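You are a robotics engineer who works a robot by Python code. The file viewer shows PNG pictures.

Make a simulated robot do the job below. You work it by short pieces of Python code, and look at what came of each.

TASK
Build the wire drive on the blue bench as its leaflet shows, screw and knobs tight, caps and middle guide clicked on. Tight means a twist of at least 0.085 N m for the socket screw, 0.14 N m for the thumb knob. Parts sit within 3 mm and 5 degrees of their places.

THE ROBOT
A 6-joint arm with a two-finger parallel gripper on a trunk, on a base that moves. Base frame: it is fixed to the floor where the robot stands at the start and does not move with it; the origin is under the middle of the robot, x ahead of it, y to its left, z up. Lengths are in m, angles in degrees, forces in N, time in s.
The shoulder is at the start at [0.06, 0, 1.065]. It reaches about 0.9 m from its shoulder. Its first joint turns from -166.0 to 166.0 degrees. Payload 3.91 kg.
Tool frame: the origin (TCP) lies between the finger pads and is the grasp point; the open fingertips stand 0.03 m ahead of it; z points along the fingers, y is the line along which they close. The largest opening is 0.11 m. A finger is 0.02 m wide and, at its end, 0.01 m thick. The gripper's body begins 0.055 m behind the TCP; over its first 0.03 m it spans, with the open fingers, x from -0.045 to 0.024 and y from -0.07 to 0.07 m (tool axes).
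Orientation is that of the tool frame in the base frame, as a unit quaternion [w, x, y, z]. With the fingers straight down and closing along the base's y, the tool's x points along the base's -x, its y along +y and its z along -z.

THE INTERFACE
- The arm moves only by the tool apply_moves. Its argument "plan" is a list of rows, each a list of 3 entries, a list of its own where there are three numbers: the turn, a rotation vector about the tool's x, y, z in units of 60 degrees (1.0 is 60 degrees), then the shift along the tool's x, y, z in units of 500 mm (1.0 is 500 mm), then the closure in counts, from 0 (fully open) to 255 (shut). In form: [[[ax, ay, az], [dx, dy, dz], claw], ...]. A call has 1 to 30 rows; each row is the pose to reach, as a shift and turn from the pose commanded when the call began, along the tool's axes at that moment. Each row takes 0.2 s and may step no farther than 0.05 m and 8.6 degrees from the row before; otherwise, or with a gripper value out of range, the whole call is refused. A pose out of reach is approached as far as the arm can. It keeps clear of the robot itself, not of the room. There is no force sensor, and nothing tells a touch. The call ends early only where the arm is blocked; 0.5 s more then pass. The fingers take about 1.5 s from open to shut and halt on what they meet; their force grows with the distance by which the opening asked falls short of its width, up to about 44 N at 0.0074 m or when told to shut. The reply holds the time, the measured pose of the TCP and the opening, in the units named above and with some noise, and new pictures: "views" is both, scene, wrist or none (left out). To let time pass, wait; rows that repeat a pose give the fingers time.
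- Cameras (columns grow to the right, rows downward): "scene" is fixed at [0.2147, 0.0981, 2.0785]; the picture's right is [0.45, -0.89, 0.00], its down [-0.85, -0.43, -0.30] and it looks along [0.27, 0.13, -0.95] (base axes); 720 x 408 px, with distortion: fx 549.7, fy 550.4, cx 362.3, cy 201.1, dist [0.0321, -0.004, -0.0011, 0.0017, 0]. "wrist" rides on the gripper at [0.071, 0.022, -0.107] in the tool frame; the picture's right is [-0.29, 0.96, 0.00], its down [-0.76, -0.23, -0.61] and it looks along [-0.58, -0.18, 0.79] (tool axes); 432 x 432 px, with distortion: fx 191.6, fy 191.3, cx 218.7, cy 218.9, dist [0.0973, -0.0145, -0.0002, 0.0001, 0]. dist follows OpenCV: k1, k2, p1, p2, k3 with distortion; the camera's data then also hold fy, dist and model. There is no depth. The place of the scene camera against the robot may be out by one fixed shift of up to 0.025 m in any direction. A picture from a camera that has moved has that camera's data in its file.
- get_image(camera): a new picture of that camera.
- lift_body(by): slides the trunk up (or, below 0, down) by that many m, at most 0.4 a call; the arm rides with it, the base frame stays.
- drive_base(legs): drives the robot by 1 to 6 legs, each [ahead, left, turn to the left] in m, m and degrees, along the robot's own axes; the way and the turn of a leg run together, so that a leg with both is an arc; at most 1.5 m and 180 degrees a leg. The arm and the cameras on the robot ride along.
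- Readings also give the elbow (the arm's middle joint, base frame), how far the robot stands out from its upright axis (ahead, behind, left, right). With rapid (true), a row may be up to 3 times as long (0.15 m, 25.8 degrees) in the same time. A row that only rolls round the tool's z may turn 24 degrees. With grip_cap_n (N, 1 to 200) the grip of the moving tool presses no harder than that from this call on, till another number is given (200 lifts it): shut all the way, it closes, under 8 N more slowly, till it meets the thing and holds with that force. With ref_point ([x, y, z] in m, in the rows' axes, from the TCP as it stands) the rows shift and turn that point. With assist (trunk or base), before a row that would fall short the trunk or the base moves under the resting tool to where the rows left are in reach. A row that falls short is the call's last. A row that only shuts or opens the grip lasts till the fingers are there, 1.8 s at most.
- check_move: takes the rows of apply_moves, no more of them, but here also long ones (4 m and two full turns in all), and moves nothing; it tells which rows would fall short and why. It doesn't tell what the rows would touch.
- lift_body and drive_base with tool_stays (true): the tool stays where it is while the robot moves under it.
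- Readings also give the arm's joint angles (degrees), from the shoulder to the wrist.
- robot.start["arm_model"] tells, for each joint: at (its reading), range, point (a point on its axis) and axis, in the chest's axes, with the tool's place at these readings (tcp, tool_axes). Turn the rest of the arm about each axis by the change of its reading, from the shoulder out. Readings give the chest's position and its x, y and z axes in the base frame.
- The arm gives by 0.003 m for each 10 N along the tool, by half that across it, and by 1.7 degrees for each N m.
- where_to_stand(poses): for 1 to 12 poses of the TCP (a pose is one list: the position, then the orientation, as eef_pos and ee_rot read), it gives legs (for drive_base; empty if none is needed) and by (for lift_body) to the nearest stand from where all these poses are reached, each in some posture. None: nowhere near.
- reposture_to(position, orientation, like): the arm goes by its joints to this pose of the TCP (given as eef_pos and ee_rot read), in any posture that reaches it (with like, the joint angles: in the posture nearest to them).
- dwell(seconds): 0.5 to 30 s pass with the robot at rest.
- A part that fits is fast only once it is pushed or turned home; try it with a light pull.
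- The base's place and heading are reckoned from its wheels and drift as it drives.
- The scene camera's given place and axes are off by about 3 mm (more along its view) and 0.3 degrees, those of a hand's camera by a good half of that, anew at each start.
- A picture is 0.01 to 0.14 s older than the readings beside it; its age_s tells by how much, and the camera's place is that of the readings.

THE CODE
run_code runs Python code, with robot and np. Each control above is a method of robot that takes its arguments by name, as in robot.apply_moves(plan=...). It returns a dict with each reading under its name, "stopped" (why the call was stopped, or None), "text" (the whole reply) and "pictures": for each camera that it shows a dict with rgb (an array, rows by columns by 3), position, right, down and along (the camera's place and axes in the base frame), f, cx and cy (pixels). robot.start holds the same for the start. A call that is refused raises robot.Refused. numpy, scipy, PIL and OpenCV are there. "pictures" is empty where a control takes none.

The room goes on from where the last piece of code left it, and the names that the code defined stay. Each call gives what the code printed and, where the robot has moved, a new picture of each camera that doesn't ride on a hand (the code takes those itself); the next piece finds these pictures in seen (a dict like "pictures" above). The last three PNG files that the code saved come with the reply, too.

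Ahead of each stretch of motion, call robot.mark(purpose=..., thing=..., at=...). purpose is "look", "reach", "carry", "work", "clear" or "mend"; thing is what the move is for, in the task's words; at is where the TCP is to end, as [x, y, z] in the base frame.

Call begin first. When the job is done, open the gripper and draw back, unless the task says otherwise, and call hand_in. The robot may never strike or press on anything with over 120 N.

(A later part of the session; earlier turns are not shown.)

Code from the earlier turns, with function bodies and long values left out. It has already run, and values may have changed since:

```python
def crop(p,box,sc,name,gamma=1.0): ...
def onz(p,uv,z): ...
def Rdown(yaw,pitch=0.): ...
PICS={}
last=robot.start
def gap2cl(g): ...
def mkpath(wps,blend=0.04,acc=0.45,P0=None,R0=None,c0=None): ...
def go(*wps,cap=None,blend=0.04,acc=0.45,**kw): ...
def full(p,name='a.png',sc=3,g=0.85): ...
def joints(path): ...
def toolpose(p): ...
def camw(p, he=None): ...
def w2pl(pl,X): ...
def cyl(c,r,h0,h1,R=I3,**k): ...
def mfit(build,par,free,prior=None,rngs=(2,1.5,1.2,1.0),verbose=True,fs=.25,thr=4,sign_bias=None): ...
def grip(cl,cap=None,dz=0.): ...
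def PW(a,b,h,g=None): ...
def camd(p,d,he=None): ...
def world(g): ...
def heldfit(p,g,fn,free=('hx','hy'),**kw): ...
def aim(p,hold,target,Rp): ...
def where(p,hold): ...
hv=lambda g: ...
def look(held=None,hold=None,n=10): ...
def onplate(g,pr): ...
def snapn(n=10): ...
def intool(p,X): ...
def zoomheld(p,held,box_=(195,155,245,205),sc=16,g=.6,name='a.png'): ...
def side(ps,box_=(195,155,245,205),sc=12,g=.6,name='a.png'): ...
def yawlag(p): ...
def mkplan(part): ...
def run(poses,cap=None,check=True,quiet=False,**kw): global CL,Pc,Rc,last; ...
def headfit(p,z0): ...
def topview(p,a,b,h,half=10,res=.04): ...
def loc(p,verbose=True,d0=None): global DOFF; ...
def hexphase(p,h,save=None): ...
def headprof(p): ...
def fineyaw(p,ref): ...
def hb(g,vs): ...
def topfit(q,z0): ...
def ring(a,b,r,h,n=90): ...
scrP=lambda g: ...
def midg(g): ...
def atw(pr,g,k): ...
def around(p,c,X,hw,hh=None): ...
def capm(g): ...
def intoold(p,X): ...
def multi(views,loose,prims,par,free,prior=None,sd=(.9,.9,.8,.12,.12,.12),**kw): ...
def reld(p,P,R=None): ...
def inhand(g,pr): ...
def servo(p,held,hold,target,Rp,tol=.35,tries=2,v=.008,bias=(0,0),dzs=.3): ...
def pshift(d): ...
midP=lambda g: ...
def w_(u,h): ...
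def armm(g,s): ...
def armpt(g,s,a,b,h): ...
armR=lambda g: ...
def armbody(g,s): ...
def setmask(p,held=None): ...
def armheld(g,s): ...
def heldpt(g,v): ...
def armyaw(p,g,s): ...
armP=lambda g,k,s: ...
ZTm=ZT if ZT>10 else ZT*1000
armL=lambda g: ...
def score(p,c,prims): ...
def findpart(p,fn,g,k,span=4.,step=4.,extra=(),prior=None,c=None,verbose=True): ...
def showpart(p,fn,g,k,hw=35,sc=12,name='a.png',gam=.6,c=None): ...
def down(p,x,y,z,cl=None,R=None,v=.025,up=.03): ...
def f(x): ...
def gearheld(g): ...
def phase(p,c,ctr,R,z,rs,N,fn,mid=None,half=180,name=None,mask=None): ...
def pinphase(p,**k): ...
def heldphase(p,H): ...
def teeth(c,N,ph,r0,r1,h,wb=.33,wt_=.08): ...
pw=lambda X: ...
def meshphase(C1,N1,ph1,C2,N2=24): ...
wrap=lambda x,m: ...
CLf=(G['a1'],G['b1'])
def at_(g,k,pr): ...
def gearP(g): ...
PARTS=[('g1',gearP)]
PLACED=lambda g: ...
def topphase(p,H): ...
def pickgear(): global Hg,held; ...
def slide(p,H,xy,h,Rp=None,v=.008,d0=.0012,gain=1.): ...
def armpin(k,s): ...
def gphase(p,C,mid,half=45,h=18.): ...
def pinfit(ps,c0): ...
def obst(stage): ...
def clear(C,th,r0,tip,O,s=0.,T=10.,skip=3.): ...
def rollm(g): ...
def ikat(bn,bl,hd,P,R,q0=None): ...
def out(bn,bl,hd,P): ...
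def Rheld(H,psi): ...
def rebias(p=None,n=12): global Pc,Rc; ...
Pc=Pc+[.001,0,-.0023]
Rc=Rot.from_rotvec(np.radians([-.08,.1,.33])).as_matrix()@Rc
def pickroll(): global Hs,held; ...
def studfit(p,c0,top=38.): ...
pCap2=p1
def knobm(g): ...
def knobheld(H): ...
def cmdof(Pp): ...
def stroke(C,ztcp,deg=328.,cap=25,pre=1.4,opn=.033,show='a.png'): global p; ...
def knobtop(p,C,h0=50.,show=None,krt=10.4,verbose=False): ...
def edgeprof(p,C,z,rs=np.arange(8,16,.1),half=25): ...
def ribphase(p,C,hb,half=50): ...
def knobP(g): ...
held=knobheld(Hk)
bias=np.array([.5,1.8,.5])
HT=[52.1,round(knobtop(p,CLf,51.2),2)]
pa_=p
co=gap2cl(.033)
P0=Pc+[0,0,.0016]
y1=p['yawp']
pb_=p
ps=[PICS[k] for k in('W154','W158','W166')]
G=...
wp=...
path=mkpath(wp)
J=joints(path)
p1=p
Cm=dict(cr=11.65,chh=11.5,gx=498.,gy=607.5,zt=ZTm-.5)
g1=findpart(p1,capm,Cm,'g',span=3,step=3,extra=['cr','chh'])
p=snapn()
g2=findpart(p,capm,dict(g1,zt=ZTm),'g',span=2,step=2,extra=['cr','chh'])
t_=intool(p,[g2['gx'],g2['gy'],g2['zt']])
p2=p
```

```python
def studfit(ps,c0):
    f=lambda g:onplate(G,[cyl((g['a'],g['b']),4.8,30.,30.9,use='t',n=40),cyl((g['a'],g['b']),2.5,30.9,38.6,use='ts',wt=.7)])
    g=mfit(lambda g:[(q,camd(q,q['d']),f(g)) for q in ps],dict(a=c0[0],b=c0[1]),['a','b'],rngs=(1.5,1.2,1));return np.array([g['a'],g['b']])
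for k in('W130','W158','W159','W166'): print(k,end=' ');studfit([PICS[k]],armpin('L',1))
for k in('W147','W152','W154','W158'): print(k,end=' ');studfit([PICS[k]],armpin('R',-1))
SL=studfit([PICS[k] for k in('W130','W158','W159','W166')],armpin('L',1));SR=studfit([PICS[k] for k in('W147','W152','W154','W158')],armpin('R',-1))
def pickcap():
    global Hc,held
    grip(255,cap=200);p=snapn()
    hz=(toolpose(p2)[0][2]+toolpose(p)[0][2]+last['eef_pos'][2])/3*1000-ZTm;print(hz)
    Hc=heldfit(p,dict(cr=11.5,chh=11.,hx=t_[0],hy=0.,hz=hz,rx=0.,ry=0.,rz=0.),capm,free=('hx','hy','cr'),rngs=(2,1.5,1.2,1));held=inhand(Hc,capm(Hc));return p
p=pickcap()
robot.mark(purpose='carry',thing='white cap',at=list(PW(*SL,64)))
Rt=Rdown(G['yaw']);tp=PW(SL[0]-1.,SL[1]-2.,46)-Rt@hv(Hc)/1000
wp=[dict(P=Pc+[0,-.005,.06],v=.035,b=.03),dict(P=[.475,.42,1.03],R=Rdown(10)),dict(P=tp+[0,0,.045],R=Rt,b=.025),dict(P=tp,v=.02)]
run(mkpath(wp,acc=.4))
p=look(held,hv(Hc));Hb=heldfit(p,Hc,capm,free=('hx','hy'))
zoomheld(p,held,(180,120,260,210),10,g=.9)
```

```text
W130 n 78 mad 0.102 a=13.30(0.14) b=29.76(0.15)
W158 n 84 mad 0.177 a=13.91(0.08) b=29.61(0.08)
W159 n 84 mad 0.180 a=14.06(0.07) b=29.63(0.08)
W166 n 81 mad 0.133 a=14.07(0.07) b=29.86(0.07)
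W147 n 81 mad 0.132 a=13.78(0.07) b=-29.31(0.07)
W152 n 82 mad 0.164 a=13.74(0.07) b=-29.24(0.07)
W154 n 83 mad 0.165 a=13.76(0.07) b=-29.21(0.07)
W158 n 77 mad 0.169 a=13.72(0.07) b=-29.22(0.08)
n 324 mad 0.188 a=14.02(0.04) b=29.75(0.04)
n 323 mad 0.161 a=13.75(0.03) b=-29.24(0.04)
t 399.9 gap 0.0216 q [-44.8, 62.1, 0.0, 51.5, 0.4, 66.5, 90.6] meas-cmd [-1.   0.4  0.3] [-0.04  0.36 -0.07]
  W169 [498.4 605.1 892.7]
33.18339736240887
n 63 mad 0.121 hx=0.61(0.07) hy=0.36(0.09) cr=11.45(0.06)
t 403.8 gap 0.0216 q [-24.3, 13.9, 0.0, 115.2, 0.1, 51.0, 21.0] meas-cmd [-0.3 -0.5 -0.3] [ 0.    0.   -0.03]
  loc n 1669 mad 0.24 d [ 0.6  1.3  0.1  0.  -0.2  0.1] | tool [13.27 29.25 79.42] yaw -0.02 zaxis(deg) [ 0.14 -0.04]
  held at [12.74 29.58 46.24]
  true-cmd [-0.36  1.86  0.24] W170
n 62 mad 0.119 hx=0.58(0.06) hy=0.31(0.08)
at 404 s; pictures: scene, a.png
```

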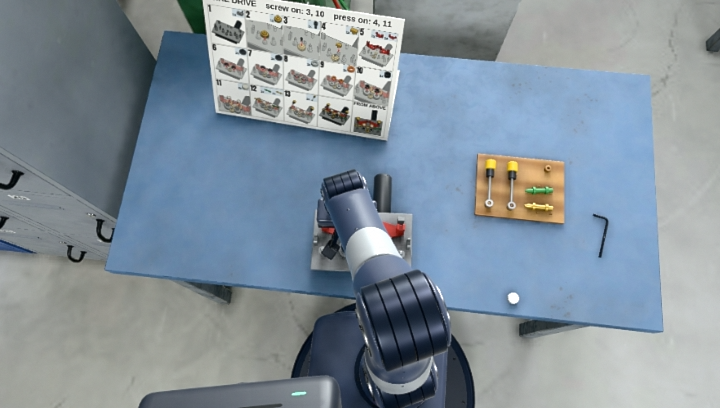

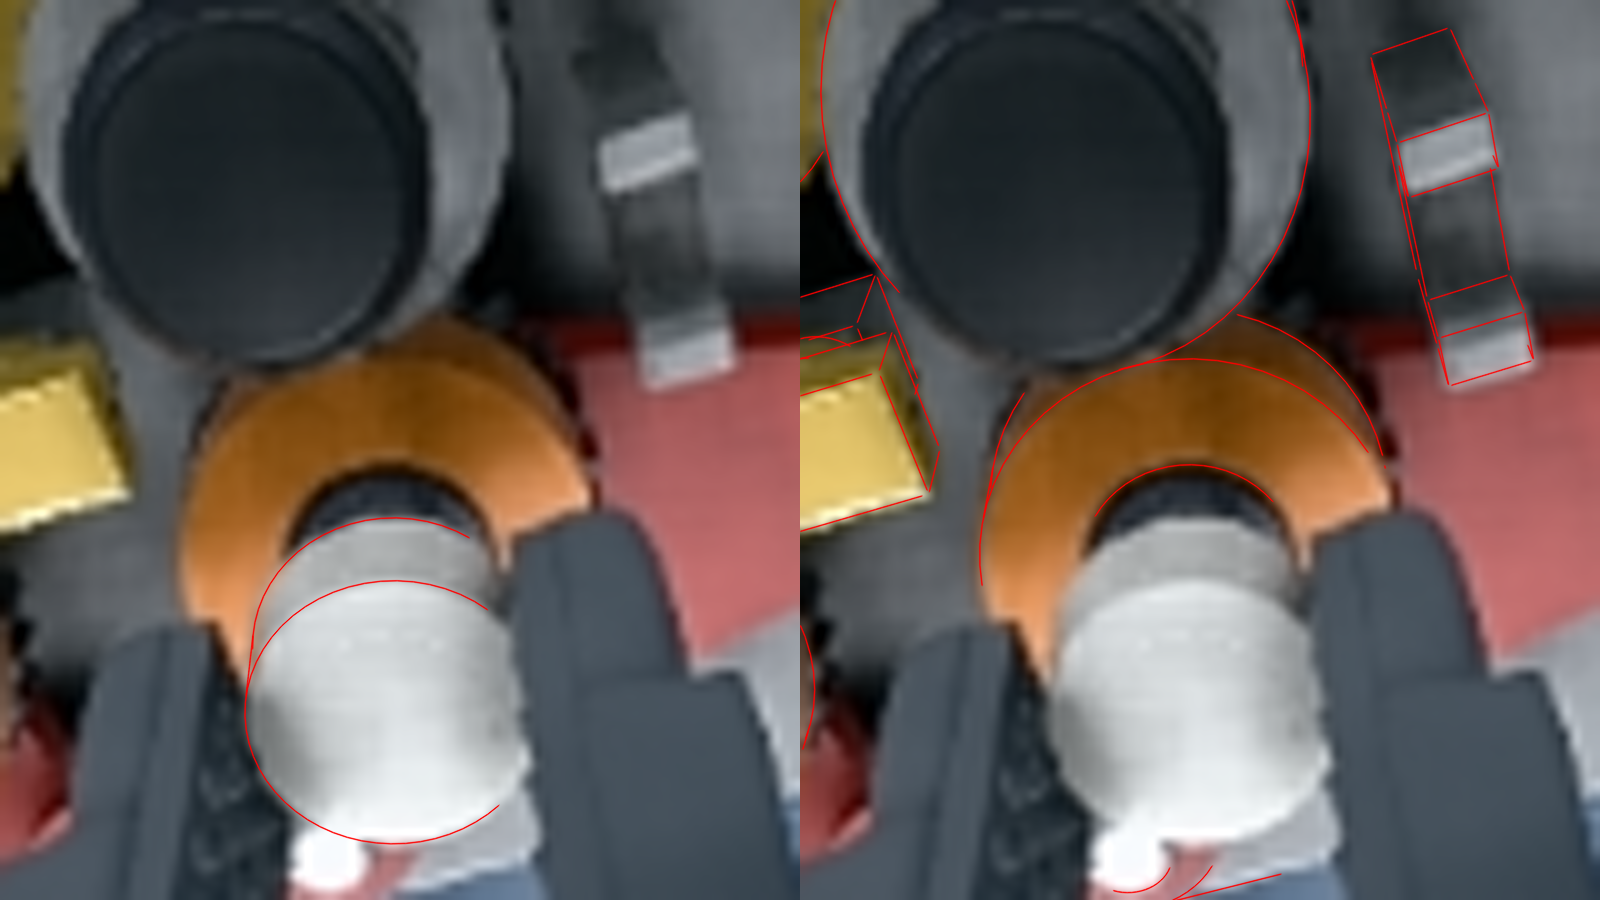

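```python
SL=np.array([13.65,29.75]);SR=np.array([13.4,-29.25])
slide(p,Hc,SL,40.5,gain=.85,v=.006)
p=look(held,hv(Hc))
assert np.linalg.norm(where(p,hv(Hc))[:2]-SL)<1.3
pk0=p
slide(p,Hc,SL,33.5,gain=.9,v=.004,d0=.0004)
p=look(held,hv(Hc));Hb=heldfit(p,Hc,capm,free=('hx','hy'))
side([pk0,p],(180,130,260,215),10,g=.9)
```

```text
t 404.5 gap 0.0216 q [-24.2, 14.8, 0.0, 115.3, 0.1, 49.8, 21.0] meas-cmd [-0.4  0.8 -0.2] [-0.    0.   -0.03]
  loc n 1674 mad 0.24 d [-1.1  1.3  0.5  0.1 -0.1  0. ] | tool [15.02 29.31 73.39] yaw -0.07 zaxis(deg) [ 0.1  -0.03]
  held at [14.47 29.65 40.21]
  true-cmd [ 0.63  1.78 -0.05] W171
t 405.4 gap 0.0216 q [-24.3, 15.8, 0.0, 115.8, 0.1, 48.4, 21.0] meas-cmd [-0.5 -0.5 -0. ] [-0.02  0.11 -0.03]
  loc n 1640 mad 0.26 d [ 0.3  2.2  0.1  0.1 -0.2  0.1] | tool [14.32 29.41 66.51] yaw -0.01 zaxis(deg) [ 0.13 -0.04]
  held at [13.79 29.75 33.32]
  true-cmd [ 0.66  1.79 -0.23] W172
n 62 mad 0.119 hx=0.56(0.06) hy=0.35(0.08)
at 405 s; pictures: scene, a.png
```

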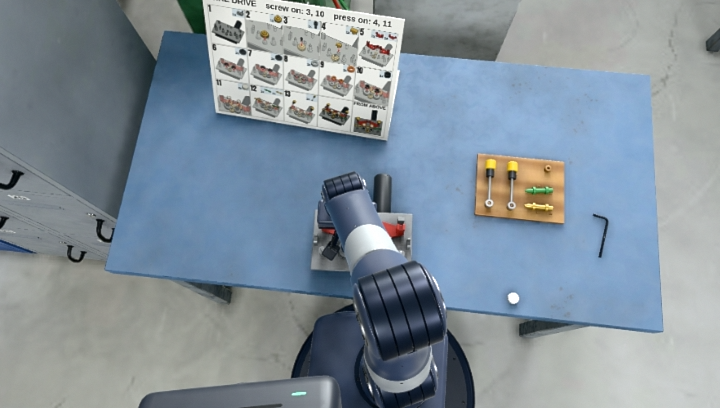

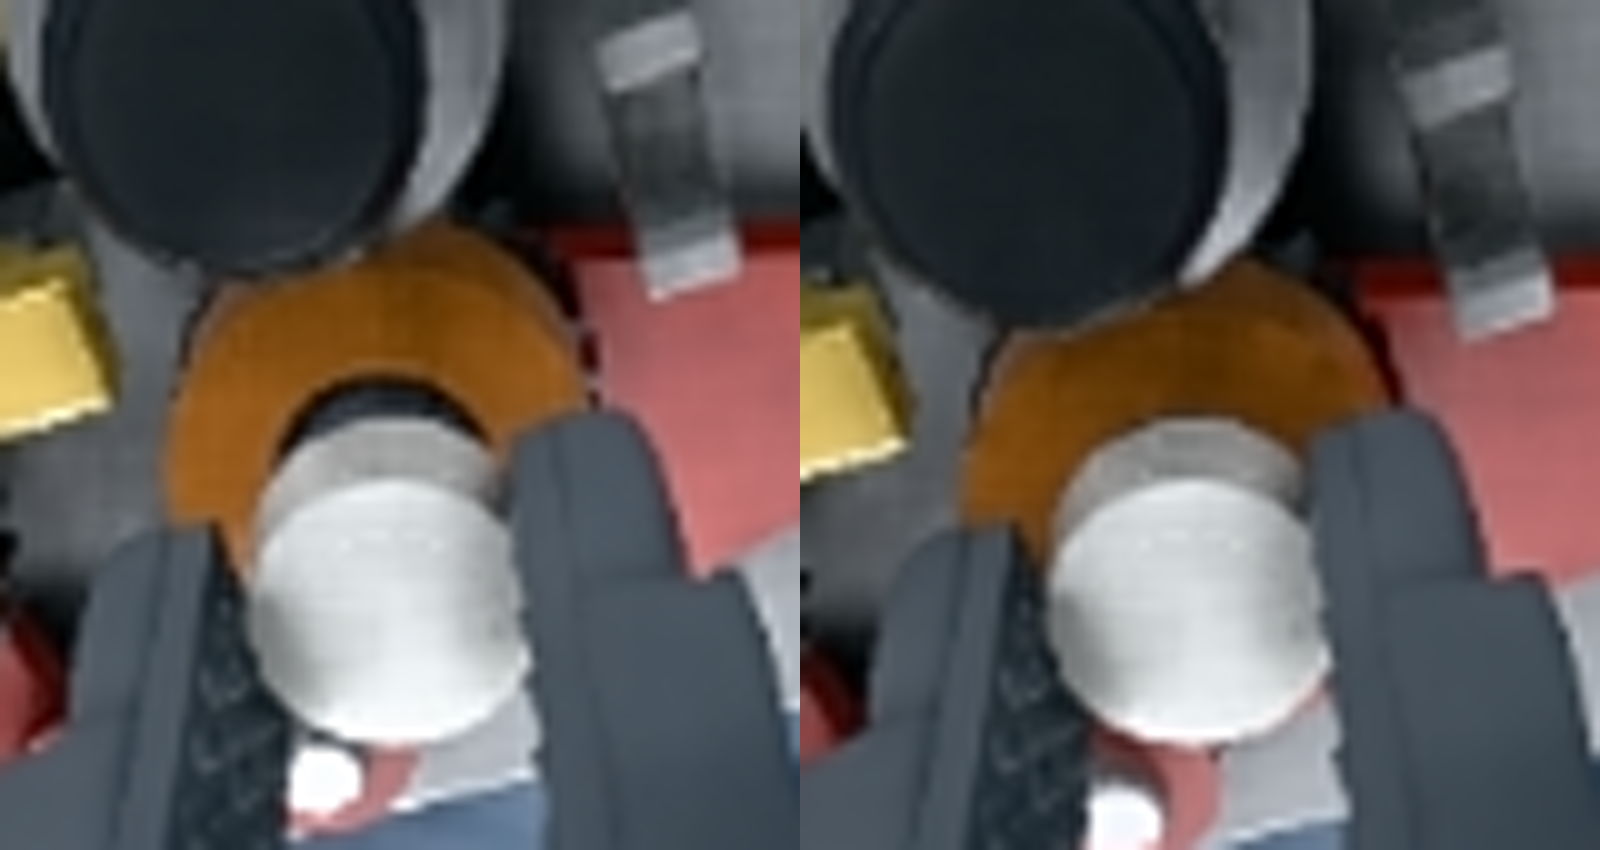

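```python
robot.mark(purpose='work',thing='white cap',at=list(Pc-[0,0,.0025]))
pk1=p;Pfree=Pc.copy()
go(dict(P=Pc-[0,0,.0095],v=.004))
p=look(held,hv(Hc));Hb=heldfit(p,Hc,capm,free=('hx','hy'));Hb=heldfit(p,Hc,capm,free=('hx','hy','hz'))
side([pk1,p],(180,130,260,215),10,g=.9)
```

```text
t 406.1 gap 0.0216 q [-24.4, 16.2, 0.0, 115.9, 0.0, 47.9, 21.2] meas-cmd [-1.   0.4  6. ] [-0.    0.   -0.03]
  loc n 1638 mad 0.27 d [-0.6  2.8 -0.6 -0.  -0.   0.1] | tool [13.9  29.88 64.13] yaw -0.03 zaxis(deg) [ 0.08 -0.16]
  held at [13.34 30.15 30.95]
  true-cmd [0.24 2.26 6.89] W173
n 62 mad 0.117 hx=0.54(0.06) hy=0.34(0.08)
n 62 mad 0.116 hx=0.63(0.30) hy=0.37(0.15) hz=33.00(0.62)
at 406 s; pictures: scene, a.png
```

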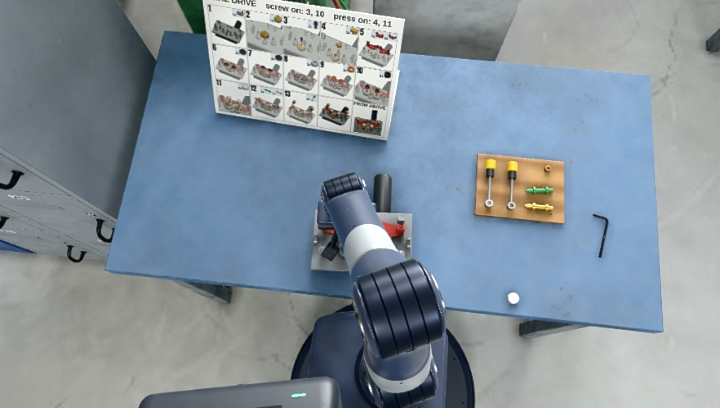

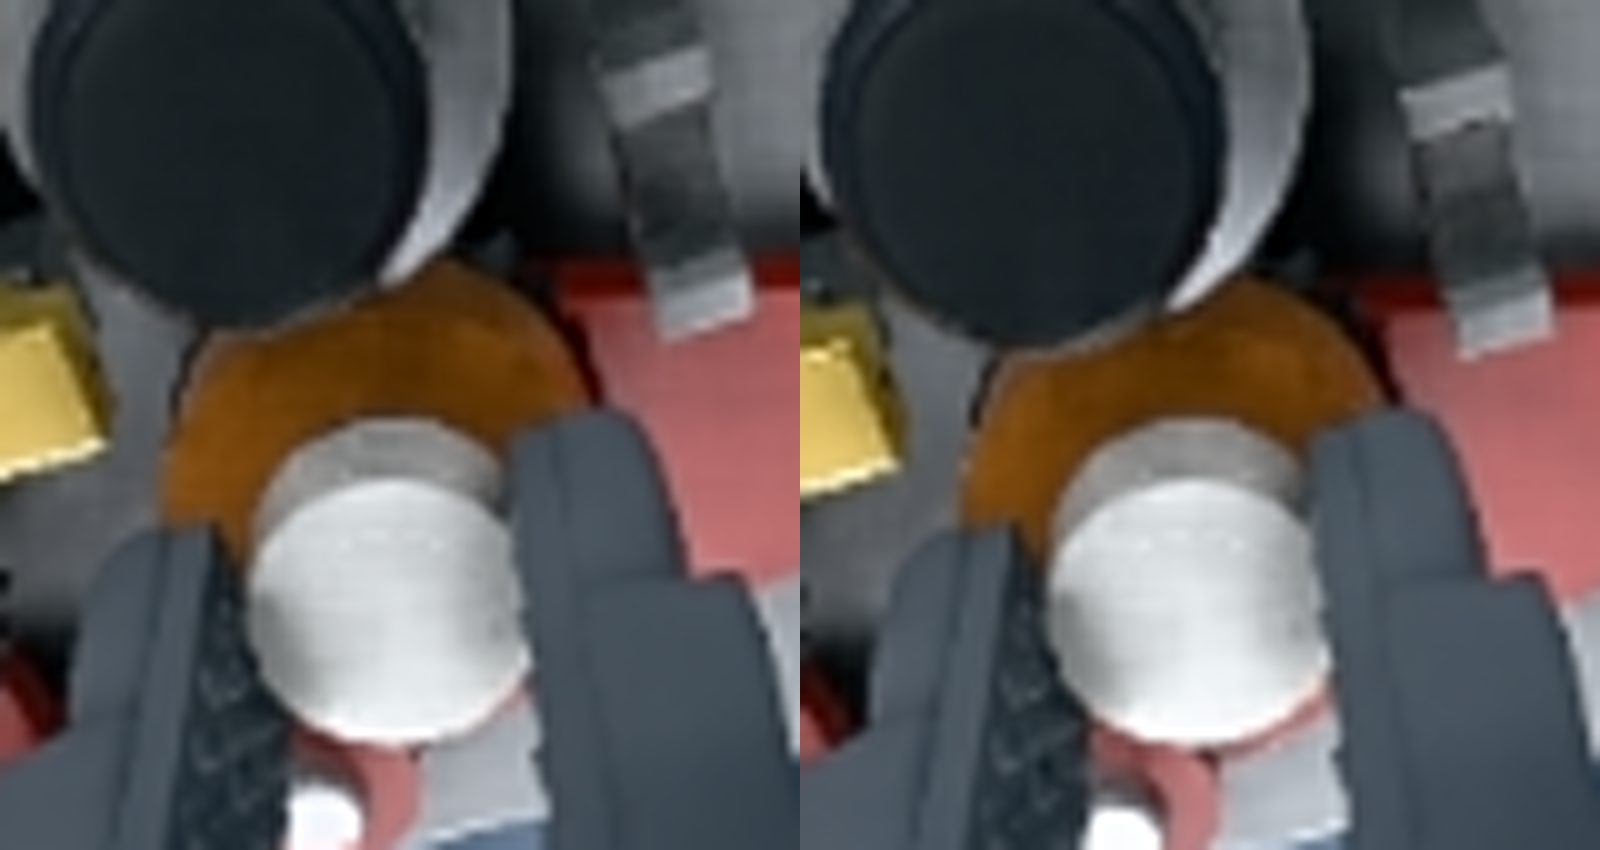

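```python
pk2=p
go(dict(P=Pc-[0,0,.003],v=.004),quiet=True)
p=look(held,hv(Hc));pk3=p
h_=where(p,hv(Hc))[2];cmdh=w2pl([G['x'],G['y'],G['z'],G['yaw']],Pc)[2]-Hc['hz']
Pseat=Pc+[0,0,(h_-cmdh)/1000]
go(dict(P=Pseat+[0,0,.0024],v=.006))
p=look(held,hv(Hc));Hb=heldfit(p,Hc,capm,free=('hx','hy'))
def rollh(p,k):
    return mfit(lambda g:[(p,camd(p,p['d']),world(g))],G,[k+'h'],rngs=(2,1.5,1.2),verbose=False)[k+'h']
print([round(rollh(q,'o1'),2) for q in(pk1,pk2,pk3,p)],[round(rollh(q,'L'),2) for q in(pk1,pk2,pk3,p)])
side([pk3,p],(180,130,260,215),10,g=.9)
```

```text
loc n 1641 mad 0.26 d [-0.6  2.7 -0.6  0.1 -0.1  0.1] | tool [13.87 29.9  64.08] yaw -0.05 zaxis(deg) [ 0.14 -0.16]
  held at [13.34 30.17 30.89]
  true-cmd [0.21 2.28 9.84] W174
t 407.6 gap 0.0216 q [-24.5, 15.8, 0.0, 115.7, 0.1, 48.6, 21.2] meas-cmd [-0.3  1.4  0.2] [-0.02  0.11 -0.14]
  loc n 1608 mad 0.27 d [ 0.8  2.5 -0.8  0.  -0.2  0.1] | tool [14.4  30.19 66.33] yaw -0.08 zaxis(deg) [-0.02 -0.1 ]
  held at [13.78 30.5  33.15]
  true-cmd [ 0.74  2.57 -0.14] W175
n 62 mad 0.097 hx=0.54(0.06) hy=0.33(0.08)
[np.float64(18.0), np.float64(17.73), np.float64(16.59), np.float64(18.82)] [np.float64(0.03), np.float64(0.08), np.float64(0.01), np.float64(2.93)]
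at 408 s; pictures: scene, a.png
```

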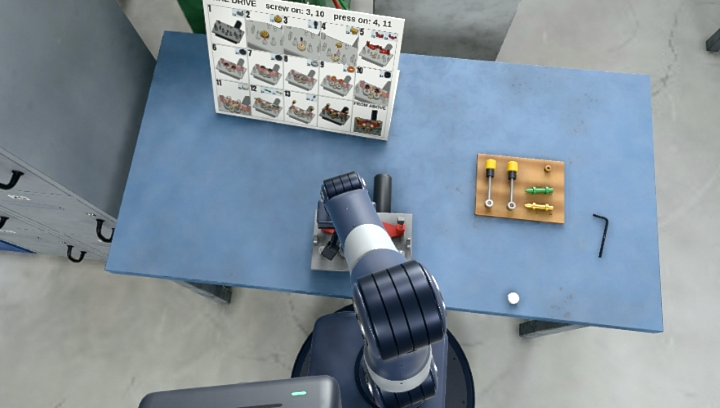

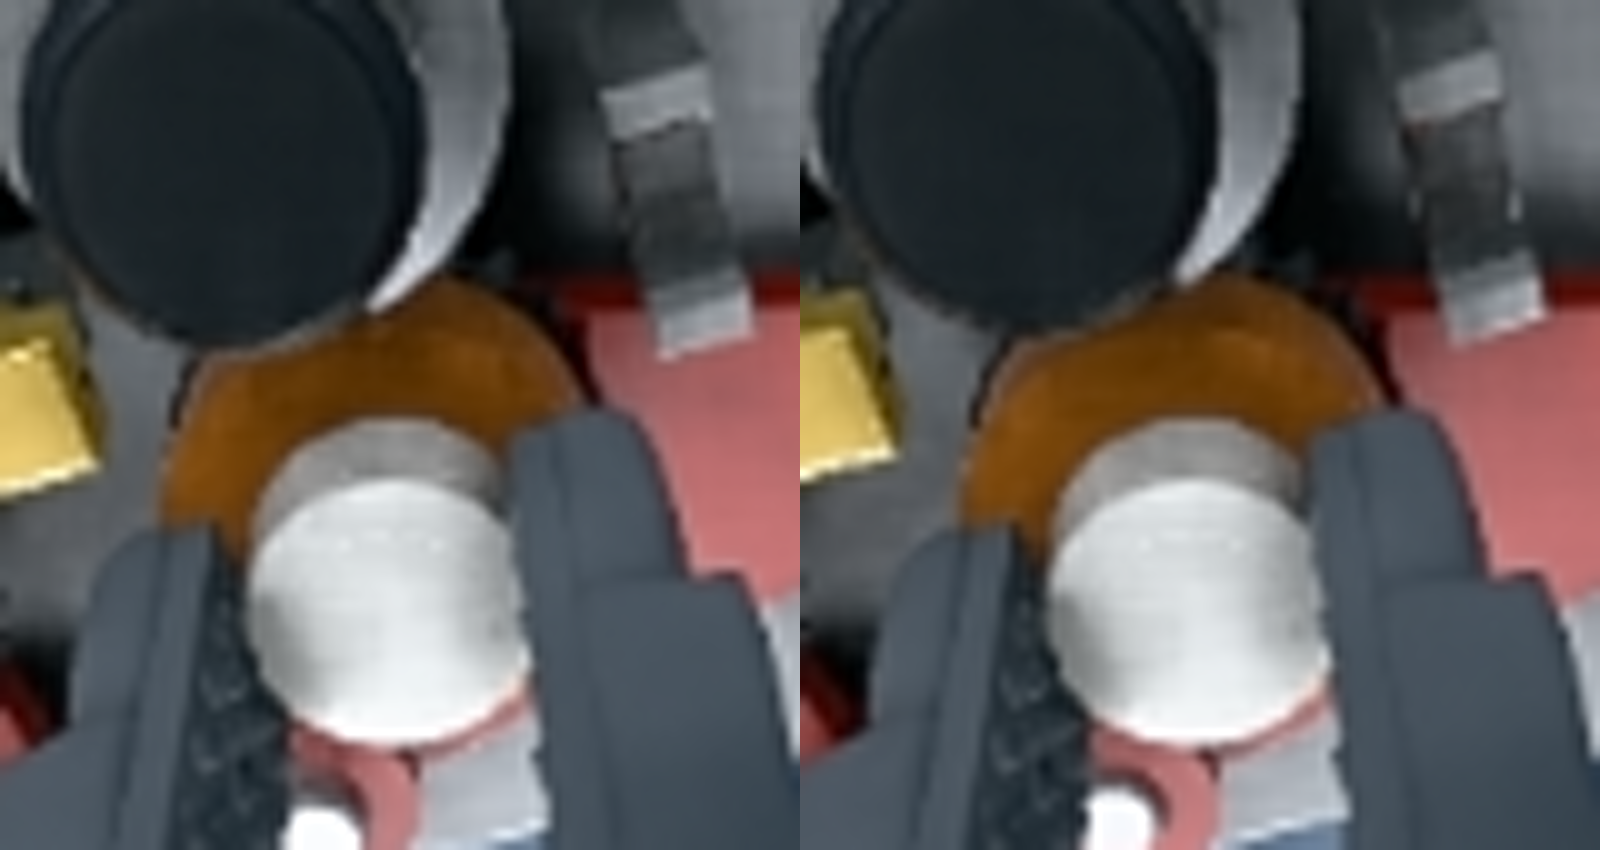

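```python
P,R=aim(p,hv(Hc),[13.4,29.8,30.3],p['Rp'])
go(dict(P=P,R=R,v=.005),quiet=True)
p=look(held,hv(Hc));print(rollh(p,'L'))
assert where(p,hv(Hc))[2]<31.6
x=where(p,hv(Hc));G.update(cr=11.45,chh=11.,c1a=x[0],c1b=x[1],c1h=31.);PARTS.append(('c1',capm))
robot.mark(purpose='clear',thing='white cap',at=list(Pc+[0,0,.055]))
run([(Pc,Rc,gap2cl(.031))],quiet=True)
c=camw(pCap2);CP2=onz(c,np.array([1004,345])/3,.871)*1000;print(CP2)
robot.mark(purpose='reach',thing='second white cap',at=[CP2[0]/1000,CP2[1]/1000,.894])
wp=[dict(P=Pc+[0,0,.06],v=.03,b=.02),dict(P=[.505,-.03,1.015],R=Rdown(24),cl=gap2cl(.035)),dict(P=[CP2[0]/1000+.001,CP2[1]/1000,.955])]
run(mkpath(wp))
p=snapn();p1=p
g1=findpart(p1,capm,dict(cr=11.5,chh=11.,gx=CP2[0],gy=CP2[1],zt=ZTm-.5),'g',span=3,step=3,extra=['cr','chh']);showpart(p,capm,g1,'g',hw=25,sc=10,gam=1.5)
```

```text
loc n 1637 mad 0.27 d [ 0.2  2.  -0.7 -0.  -0.1  0.2] | tool [14.37 29.88 64.15] yaw -0.03 zaxis(deg) [-0.01 -0.1 ]
  held at [13.76 30.18 30.97]
  true-cmd [1.09 2.96 0.53] W176
0.3571597362971033
[ 503.7424 -110.3939  871.    ]
t 411.8 gap 0.0346 q [53.6, 18.6, 0.0, 116.7, -0.1, 44.9, -56.8] meas-cmd [-0.3 -0.6 -0.4] [0.09 0.14 0.24]
  W177 [ 505.6 -111.1  954.9]
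n 90 mad 0.065 gx=506.41(0.17) gy=-110.09(0.08) cr=11.61(0.07) chh=11.01(0.51)
at 412 s; pictures: scene, a.png
```

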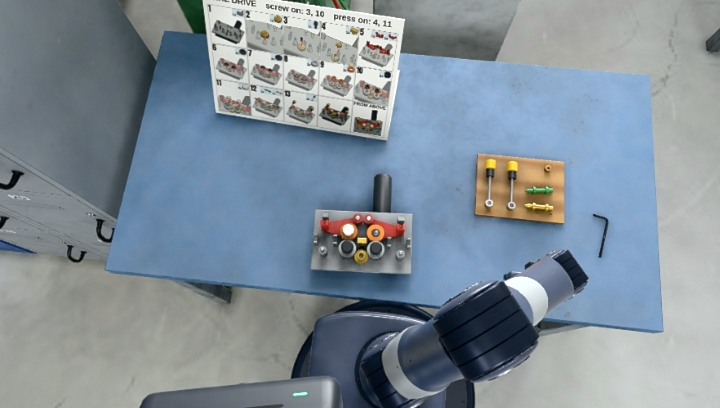

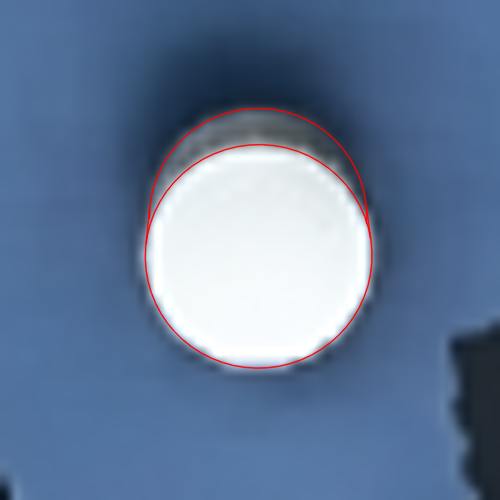

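```python
down(p1,g1['gx'],g1['gy'],894.0,gap2cl(.034),v=.022)
p=snapn();g2=findpart(p,capm,dict(g1,zt=ZTm),'g',span=2,step=2,extra=['cr','chh']);showpart(p,capm,g2,'g',hw=35,sc=7,gam=1.2,name='c.png');t_=intool(p,[g2['gx'],g2['gy'],g2['zt']]);print(t_);p2=p
assert abs(t_[0])<3 and abs(t_[1])<3 and abs(g2['cr']-11.5)<.35 and 31.8<t_[2]<36
p=pickcap()
robot.mark(purpose='carry',thing='second white cap',at=list(PW(*SR,64)))
Rt=Rdown(G['yaw']);tp=PW(SR[0]-.5,SR[1]-2.,46)-Rt@hv(Hc)/1000
wp=[dict(P=Pc+[0,0,.125],v=.04),dict(P=tp+[0,0,.045],R=Rt,b=.025),dict(P=tp,v=.02)]
run(mkpath(wp,acc=.4))
p=look(held,hv(Hc));Hb=heldfit(p,Hc,capm,free=('hx','hy'))
zoomheld(p,held,(180,120,260,210),10,g=.9)
```

```text
t 413.1 gap 0.0346 q [53.1, 28.6, 0.0, 119.0, -0.2, 32.6, -56.2] meas-cmd [ 0.1 -0.4 -0.8] [-0.05  0.22  0.24]
  W178 [ 506.9 -109.7  895.5]
n 87 mad 0.079 gx=506.54(0.14) gy=-110.41(0.06) cr=11.63(0.06) chh=11.34(0.29)
[ 0.5762 -0.5361 35.4045]
t 413.6 gap 0.0216 q [53.1, 28.7, 0.0, 118.9, -0.2, 32.5, -56.2] meas-cmd [ 0.3 -0.4 -1. ] [-0.05  0.22  0.24]
  W179 [ 507.1 -109.7  895.2]
34.47268312157007
n 63 mad 0.092 hx=0.76(0.07) hy=0.07(0.09) cr=11.67(0.06)
t 416.8 gap 0.0218 q [-13.3, 11.6, 0.0, 117.4, 0.1, 51.1, 10.0] meas-cmd [0.3 0.8 0.5] [-0.05  0.22  0.08]
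  loc n 1611 mad 0.24 d [ 0.   1.1 -0.5 -0.1 -0.1  0.1] | tool [ 14.17 -29.08  80.88] yaw -0.06 zaxis(deg) [-0.04 -0.11]
  held at [ 13.38 -29.07  46.4 ]
  true-cmd [0.51 2.24 0.4 ] W180
n 64 mad 0.088 hx=0.64(0.06) hy=0.07(0.08)
at 417 s; pictures: scene, c.png, a.png
```

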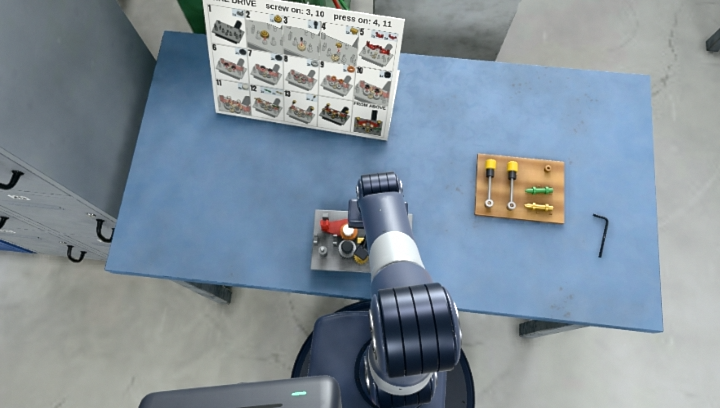

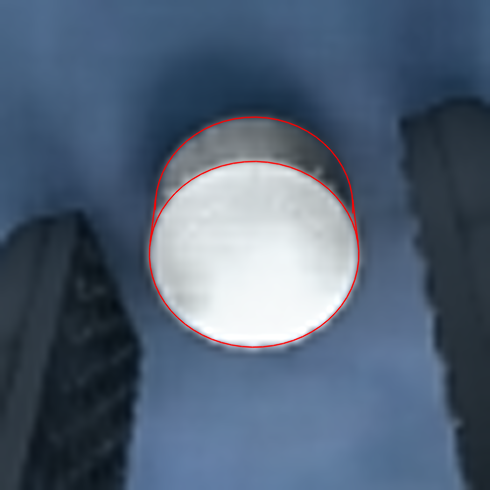

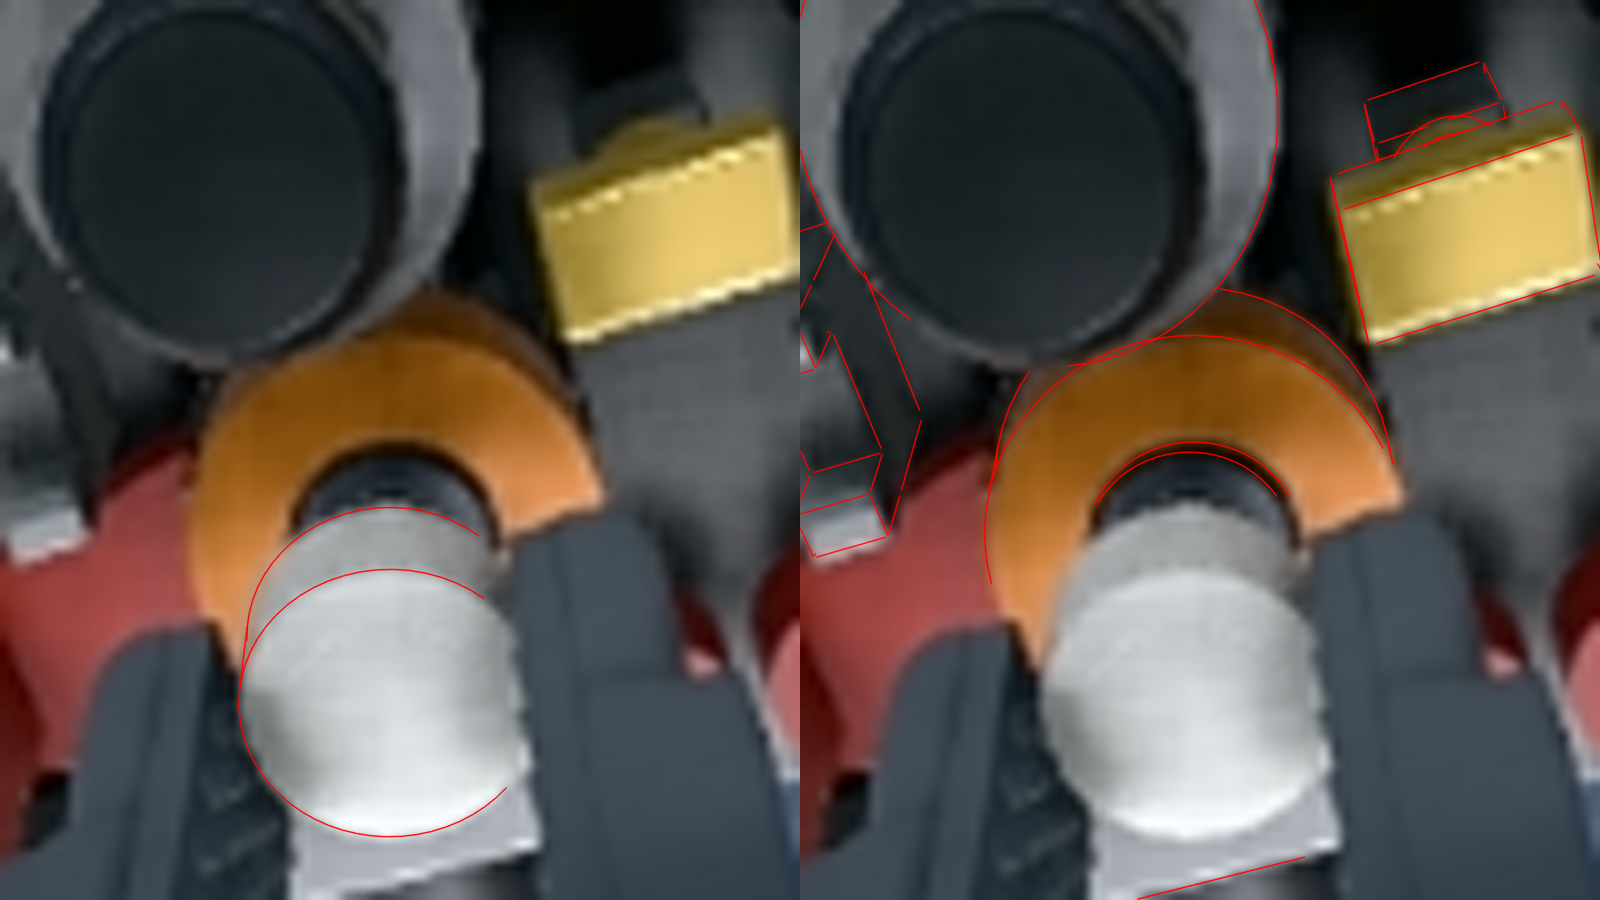

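```python
Hc=heldfit(p,dict(Hc,cr=11.47,hz=33.4),capm,free=('hx','hy','hz'),prior=dict(hz=.7));held=inhand(Hc,capm(Hc))
slide(p,Hc,SR,40.5,gain=.85,v=.006)
p=look(held,hv(Hc))
assert np.linalg.norm(where(p,hv(Hc))[:2]-SR)<1.3
pk0=p
slide(p,Hc,SR,33.5,gain=.9,v=.004,d0=.0004)
p=look(held,hv(Hc));Hb=heldfit(p,Hc,capm,free=('hx','hy'))
side([pk0,p],(180,130,260,215),10,g=.9)
```

```text
n 64 mad 0.084 hx=1.43(0.23) hy=0.27(0.12) hz=33.03(0.46)
t 417.7 gap 0.0218 q [-13.2, 12.7, 0.0, 117.8, 0.1, 49.7, 9.9] meas-cmd [-0.9 -0.7  1.6] [-0.05  0.22  0.08]
  loc n 1566 mad 0.24 d [-0.1  1.7 -1.  -0.1 -0.1  0.1] | tool [ 14.72 -29.64  73.77] yaw -0.05 zaxis(deg) [-0.01 -0.12]
  held at [ 13.29 -29.44  40.73]
  true-cmd [0.48 2.   0.64] W181
t 418.5 gap 0.0218 q [-13.3, 13.9, 0.0, 118.2, 0.1, 48.1, 10.0] meas-cmd [-0.4  1.6 -0.3] [-0.05  0.22  0.08]
  loc n 1520 mad 0.25 d [-0.8  1.2 -1.3 -0.  -0.1  0. ] | tool [ 15.42 -28.95  66.45] yaw -0.06 zaxis(deg) [-0.09 -0.14]
  held at [ 13.94 -28.76  33.42]
  true-cmd [1.08 2.52 0.56] W182
n 65 mad 0.100 hx=1.41(0.06) hy=0.28(0.08)
at 419 s; pictures: scene, a.png
```

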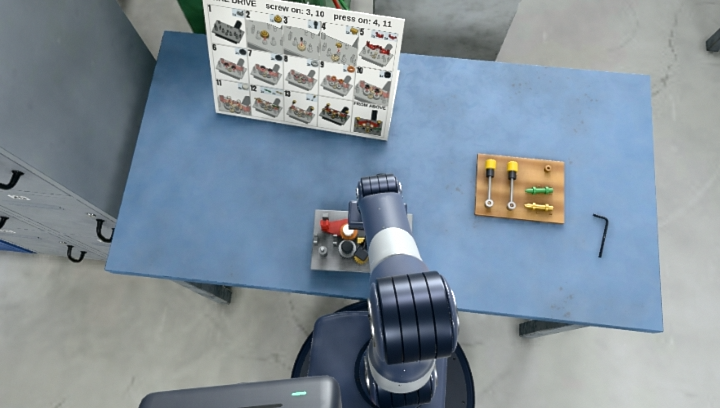

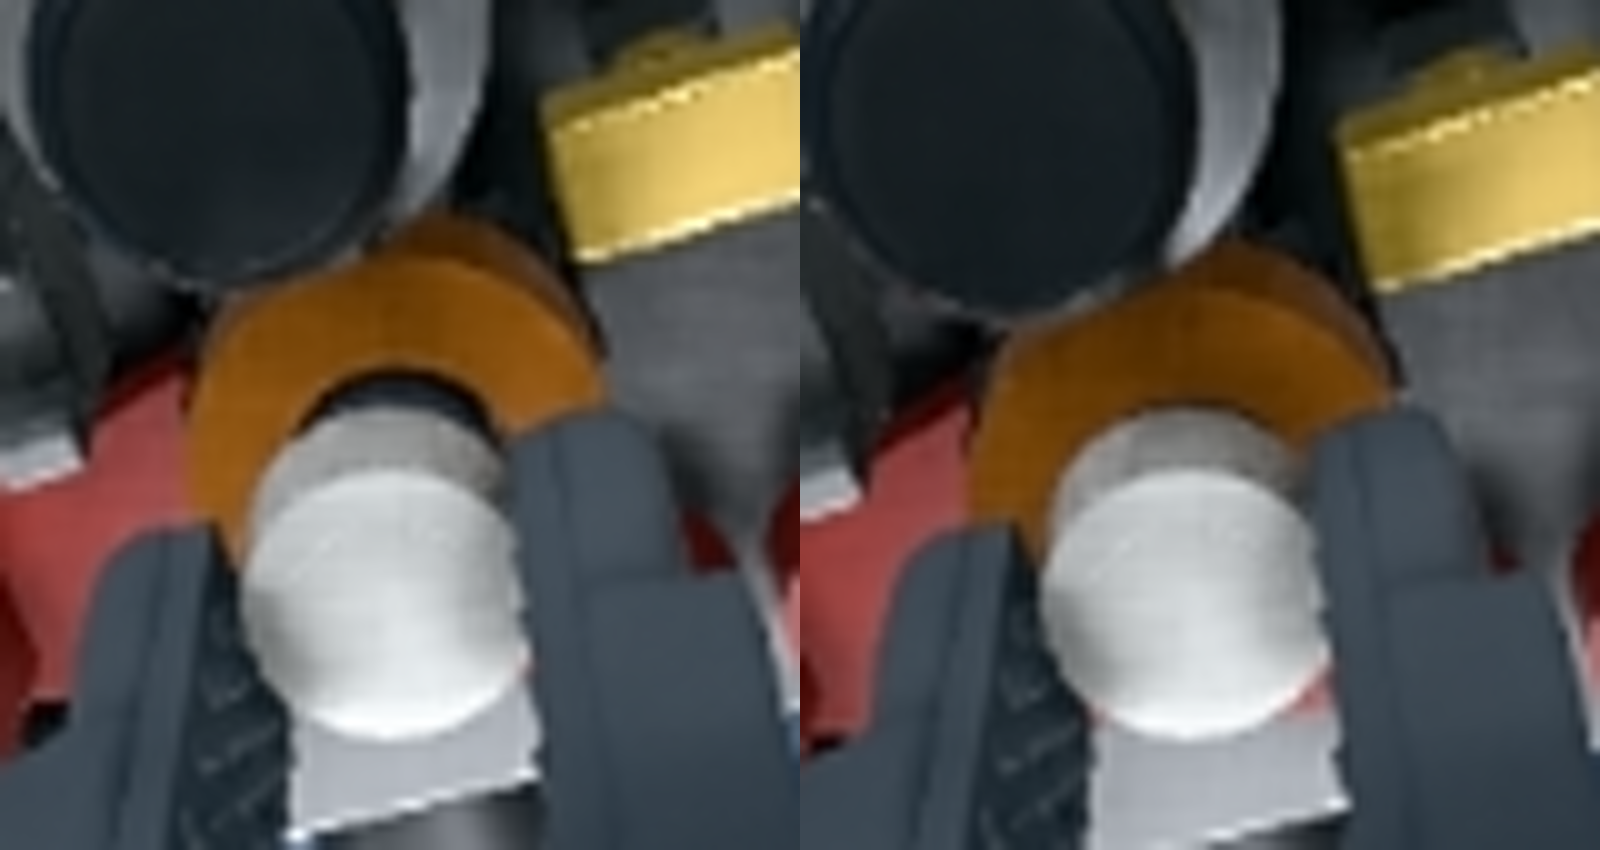

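```python
robot.mark(purpose='work',thing='second white cap',at=list(Pc-[0,0,.0025]))
pk1=p
go(dict(P=pshift([-.3,-.4,-11.5]),v=.004))
p=look(held,hv(Hc));pk3=p;Hb=heldfit(p,Hc,capm,free=('hx','hy'))
h_=where(p,hv(Hc))[2];cmdh=w2pl([G['x'],G['y'],G['z'],G['yaw']],Pc)[2]-Hc['hz']+.5
assert h_<32.
Pseat=Pc+[0,0,(h_-cmdh)/1000]
go(dict(P=Pseat+[0,0,.0024],v=.006))
p=look(held,hv(Hc));Hb=heldfit(p,Hc,capm,free=('hx','hy'))
print([round(rollh(q,'o2'),2) for q in(pk1,pk3,p)],[round(rollh(q,'R'),2) for q in(pk1,pk3,p)])
side([pk3,p],(150,130,260,215),8,g=.9)
```

```text
t 419.6 gap 0.0218 q [-13.1, 14.4, 0.0, 118.5, 0.2, 47.2, 9.8] meas-cmd [-0.6  0.1  9.2] [0.09 0.14 0.08]
  loc n 1483 mad 0.24 d [-0.2  2.2  0.8 -0.1 -0.3  0.1] | tool [ 14.76 -29.41  63.64] yaw -0.05 zaxis(deg) [ 0.12 -0.09]
  held at [ 13.39 -29.19  30.6 ]
  true-cmd [0.71 2.46 9.25] W183
n 65 mad 0.105 hx=1.43(0.06) hy=0.30(0.08)
t 420.7 gap 0.0218 q [-13.0, 14.0, 0.0, 118.4, 0.3, 47.9, 9.5] meas-cmd [ 0.6 -0.4 -0.1] [ 0.04  0.36 -0.03]
  loc n 1475 mad 0.26 d [-0.   2.6 -0.5 -0.  -0.3  0. ] | tool [ 15.14 -30.13  65.02] yaw -0.01 zaxis(deg) [-0.1  -0.09]
  held at [ 13.65 -29.91  31.99]
  true-cmd [ 1.1   1.75 -0.51] W184
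n 65 mad 0.098 hx=1.44(0.06) hy=0.29(0.07)
[np.float64(18.48), np.float64(18.38), np.float64(19.57)] [np.float64(-0.16), np.float64(-0.47), np.float64(1.74)]
at 421 s; pictures: scene, a.png
```

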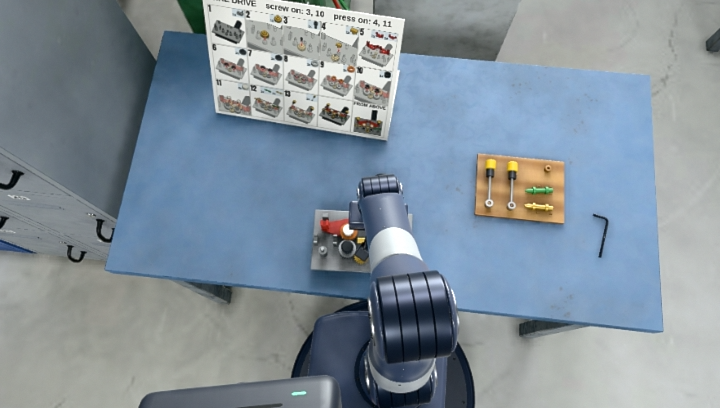

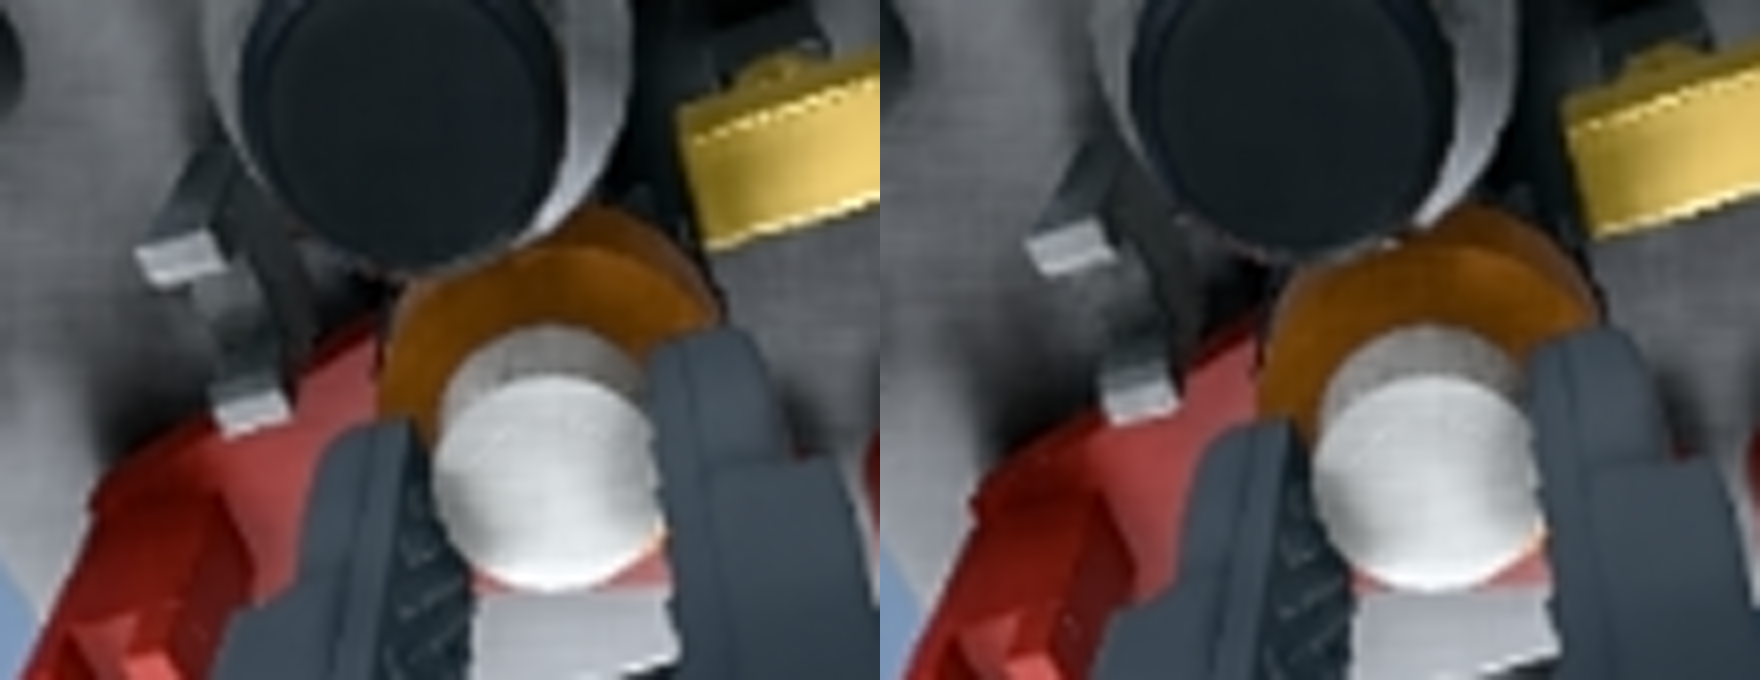

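```python
P,R=aim(p,hv(Hc),[13.4,-29.7,30.0],p['Rp'])
go(dict(P=P,R=R,v=.005),quiet=True)
p=look(held,hv(Hc));print(rollh(p,'R'))
assert where(p,hv(Hc))[2]<31.4
x=where(p,hv(Hc));G.update(c2a=x[0],c2b=x[1],c2h=31.);PARTS.append(('c2',capm))
robot.mark(purpose='clear',thing='second white cap',at=list(Pc+[0,0,.055]))
run([(Pc,Rc,gap2cl(.031))],quiet=True)
robot.mark(purpose='reach',thing='green guide',at=[.752,-.068,.905])
wp=[dict(P=Pc+[0,0,.06],v=.03,b=.02),dict(P=[.69,-.02,1.015],R=Rdown(-50)),dict(P=[.752,-.069,.975],R=Rdown(-69.4),cl=gap2cl(.03))]
path=mkpath(wp);J=joints(path);print(len(path),J.min(0).round(0),J.max(0).round(0))
run(path)
p=snapn();p1=p;pB1=p;full(p,'a.png');crop(p,(150,60,290,200),9,'b.png',.9)
```

```text
loc n 1490 mad 0.25 d [ 0.5  0.3 -0.6 -0.2 -0.1 -0. ] | tool [ 14.65 -29.69  63.74] yaw -0.04 zaxis(deg) [-0.02 -0.16]
  held at [ 13.21 -29.51  30.71]
  true-cmd [0.86 1.97 0.19] W185
-0.09389631606862213
16 [-13.   7.   0.  73.   0.  49.  10.   0.] [ 35.  43.   0. 118.   0.  65.  56.   0.]
t 426.0 gap 0.0303 q [34.4, 43.0, 0.0, 72.4, 0.0, 64.7, 55.8] meas-cmd [ 1.5  0.4 -0.7] [-0.03  0.16  0.18]
  W186 [753.8 -68.3 976. ]
at 426 s; pictures: scene, a.png, b.png
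```

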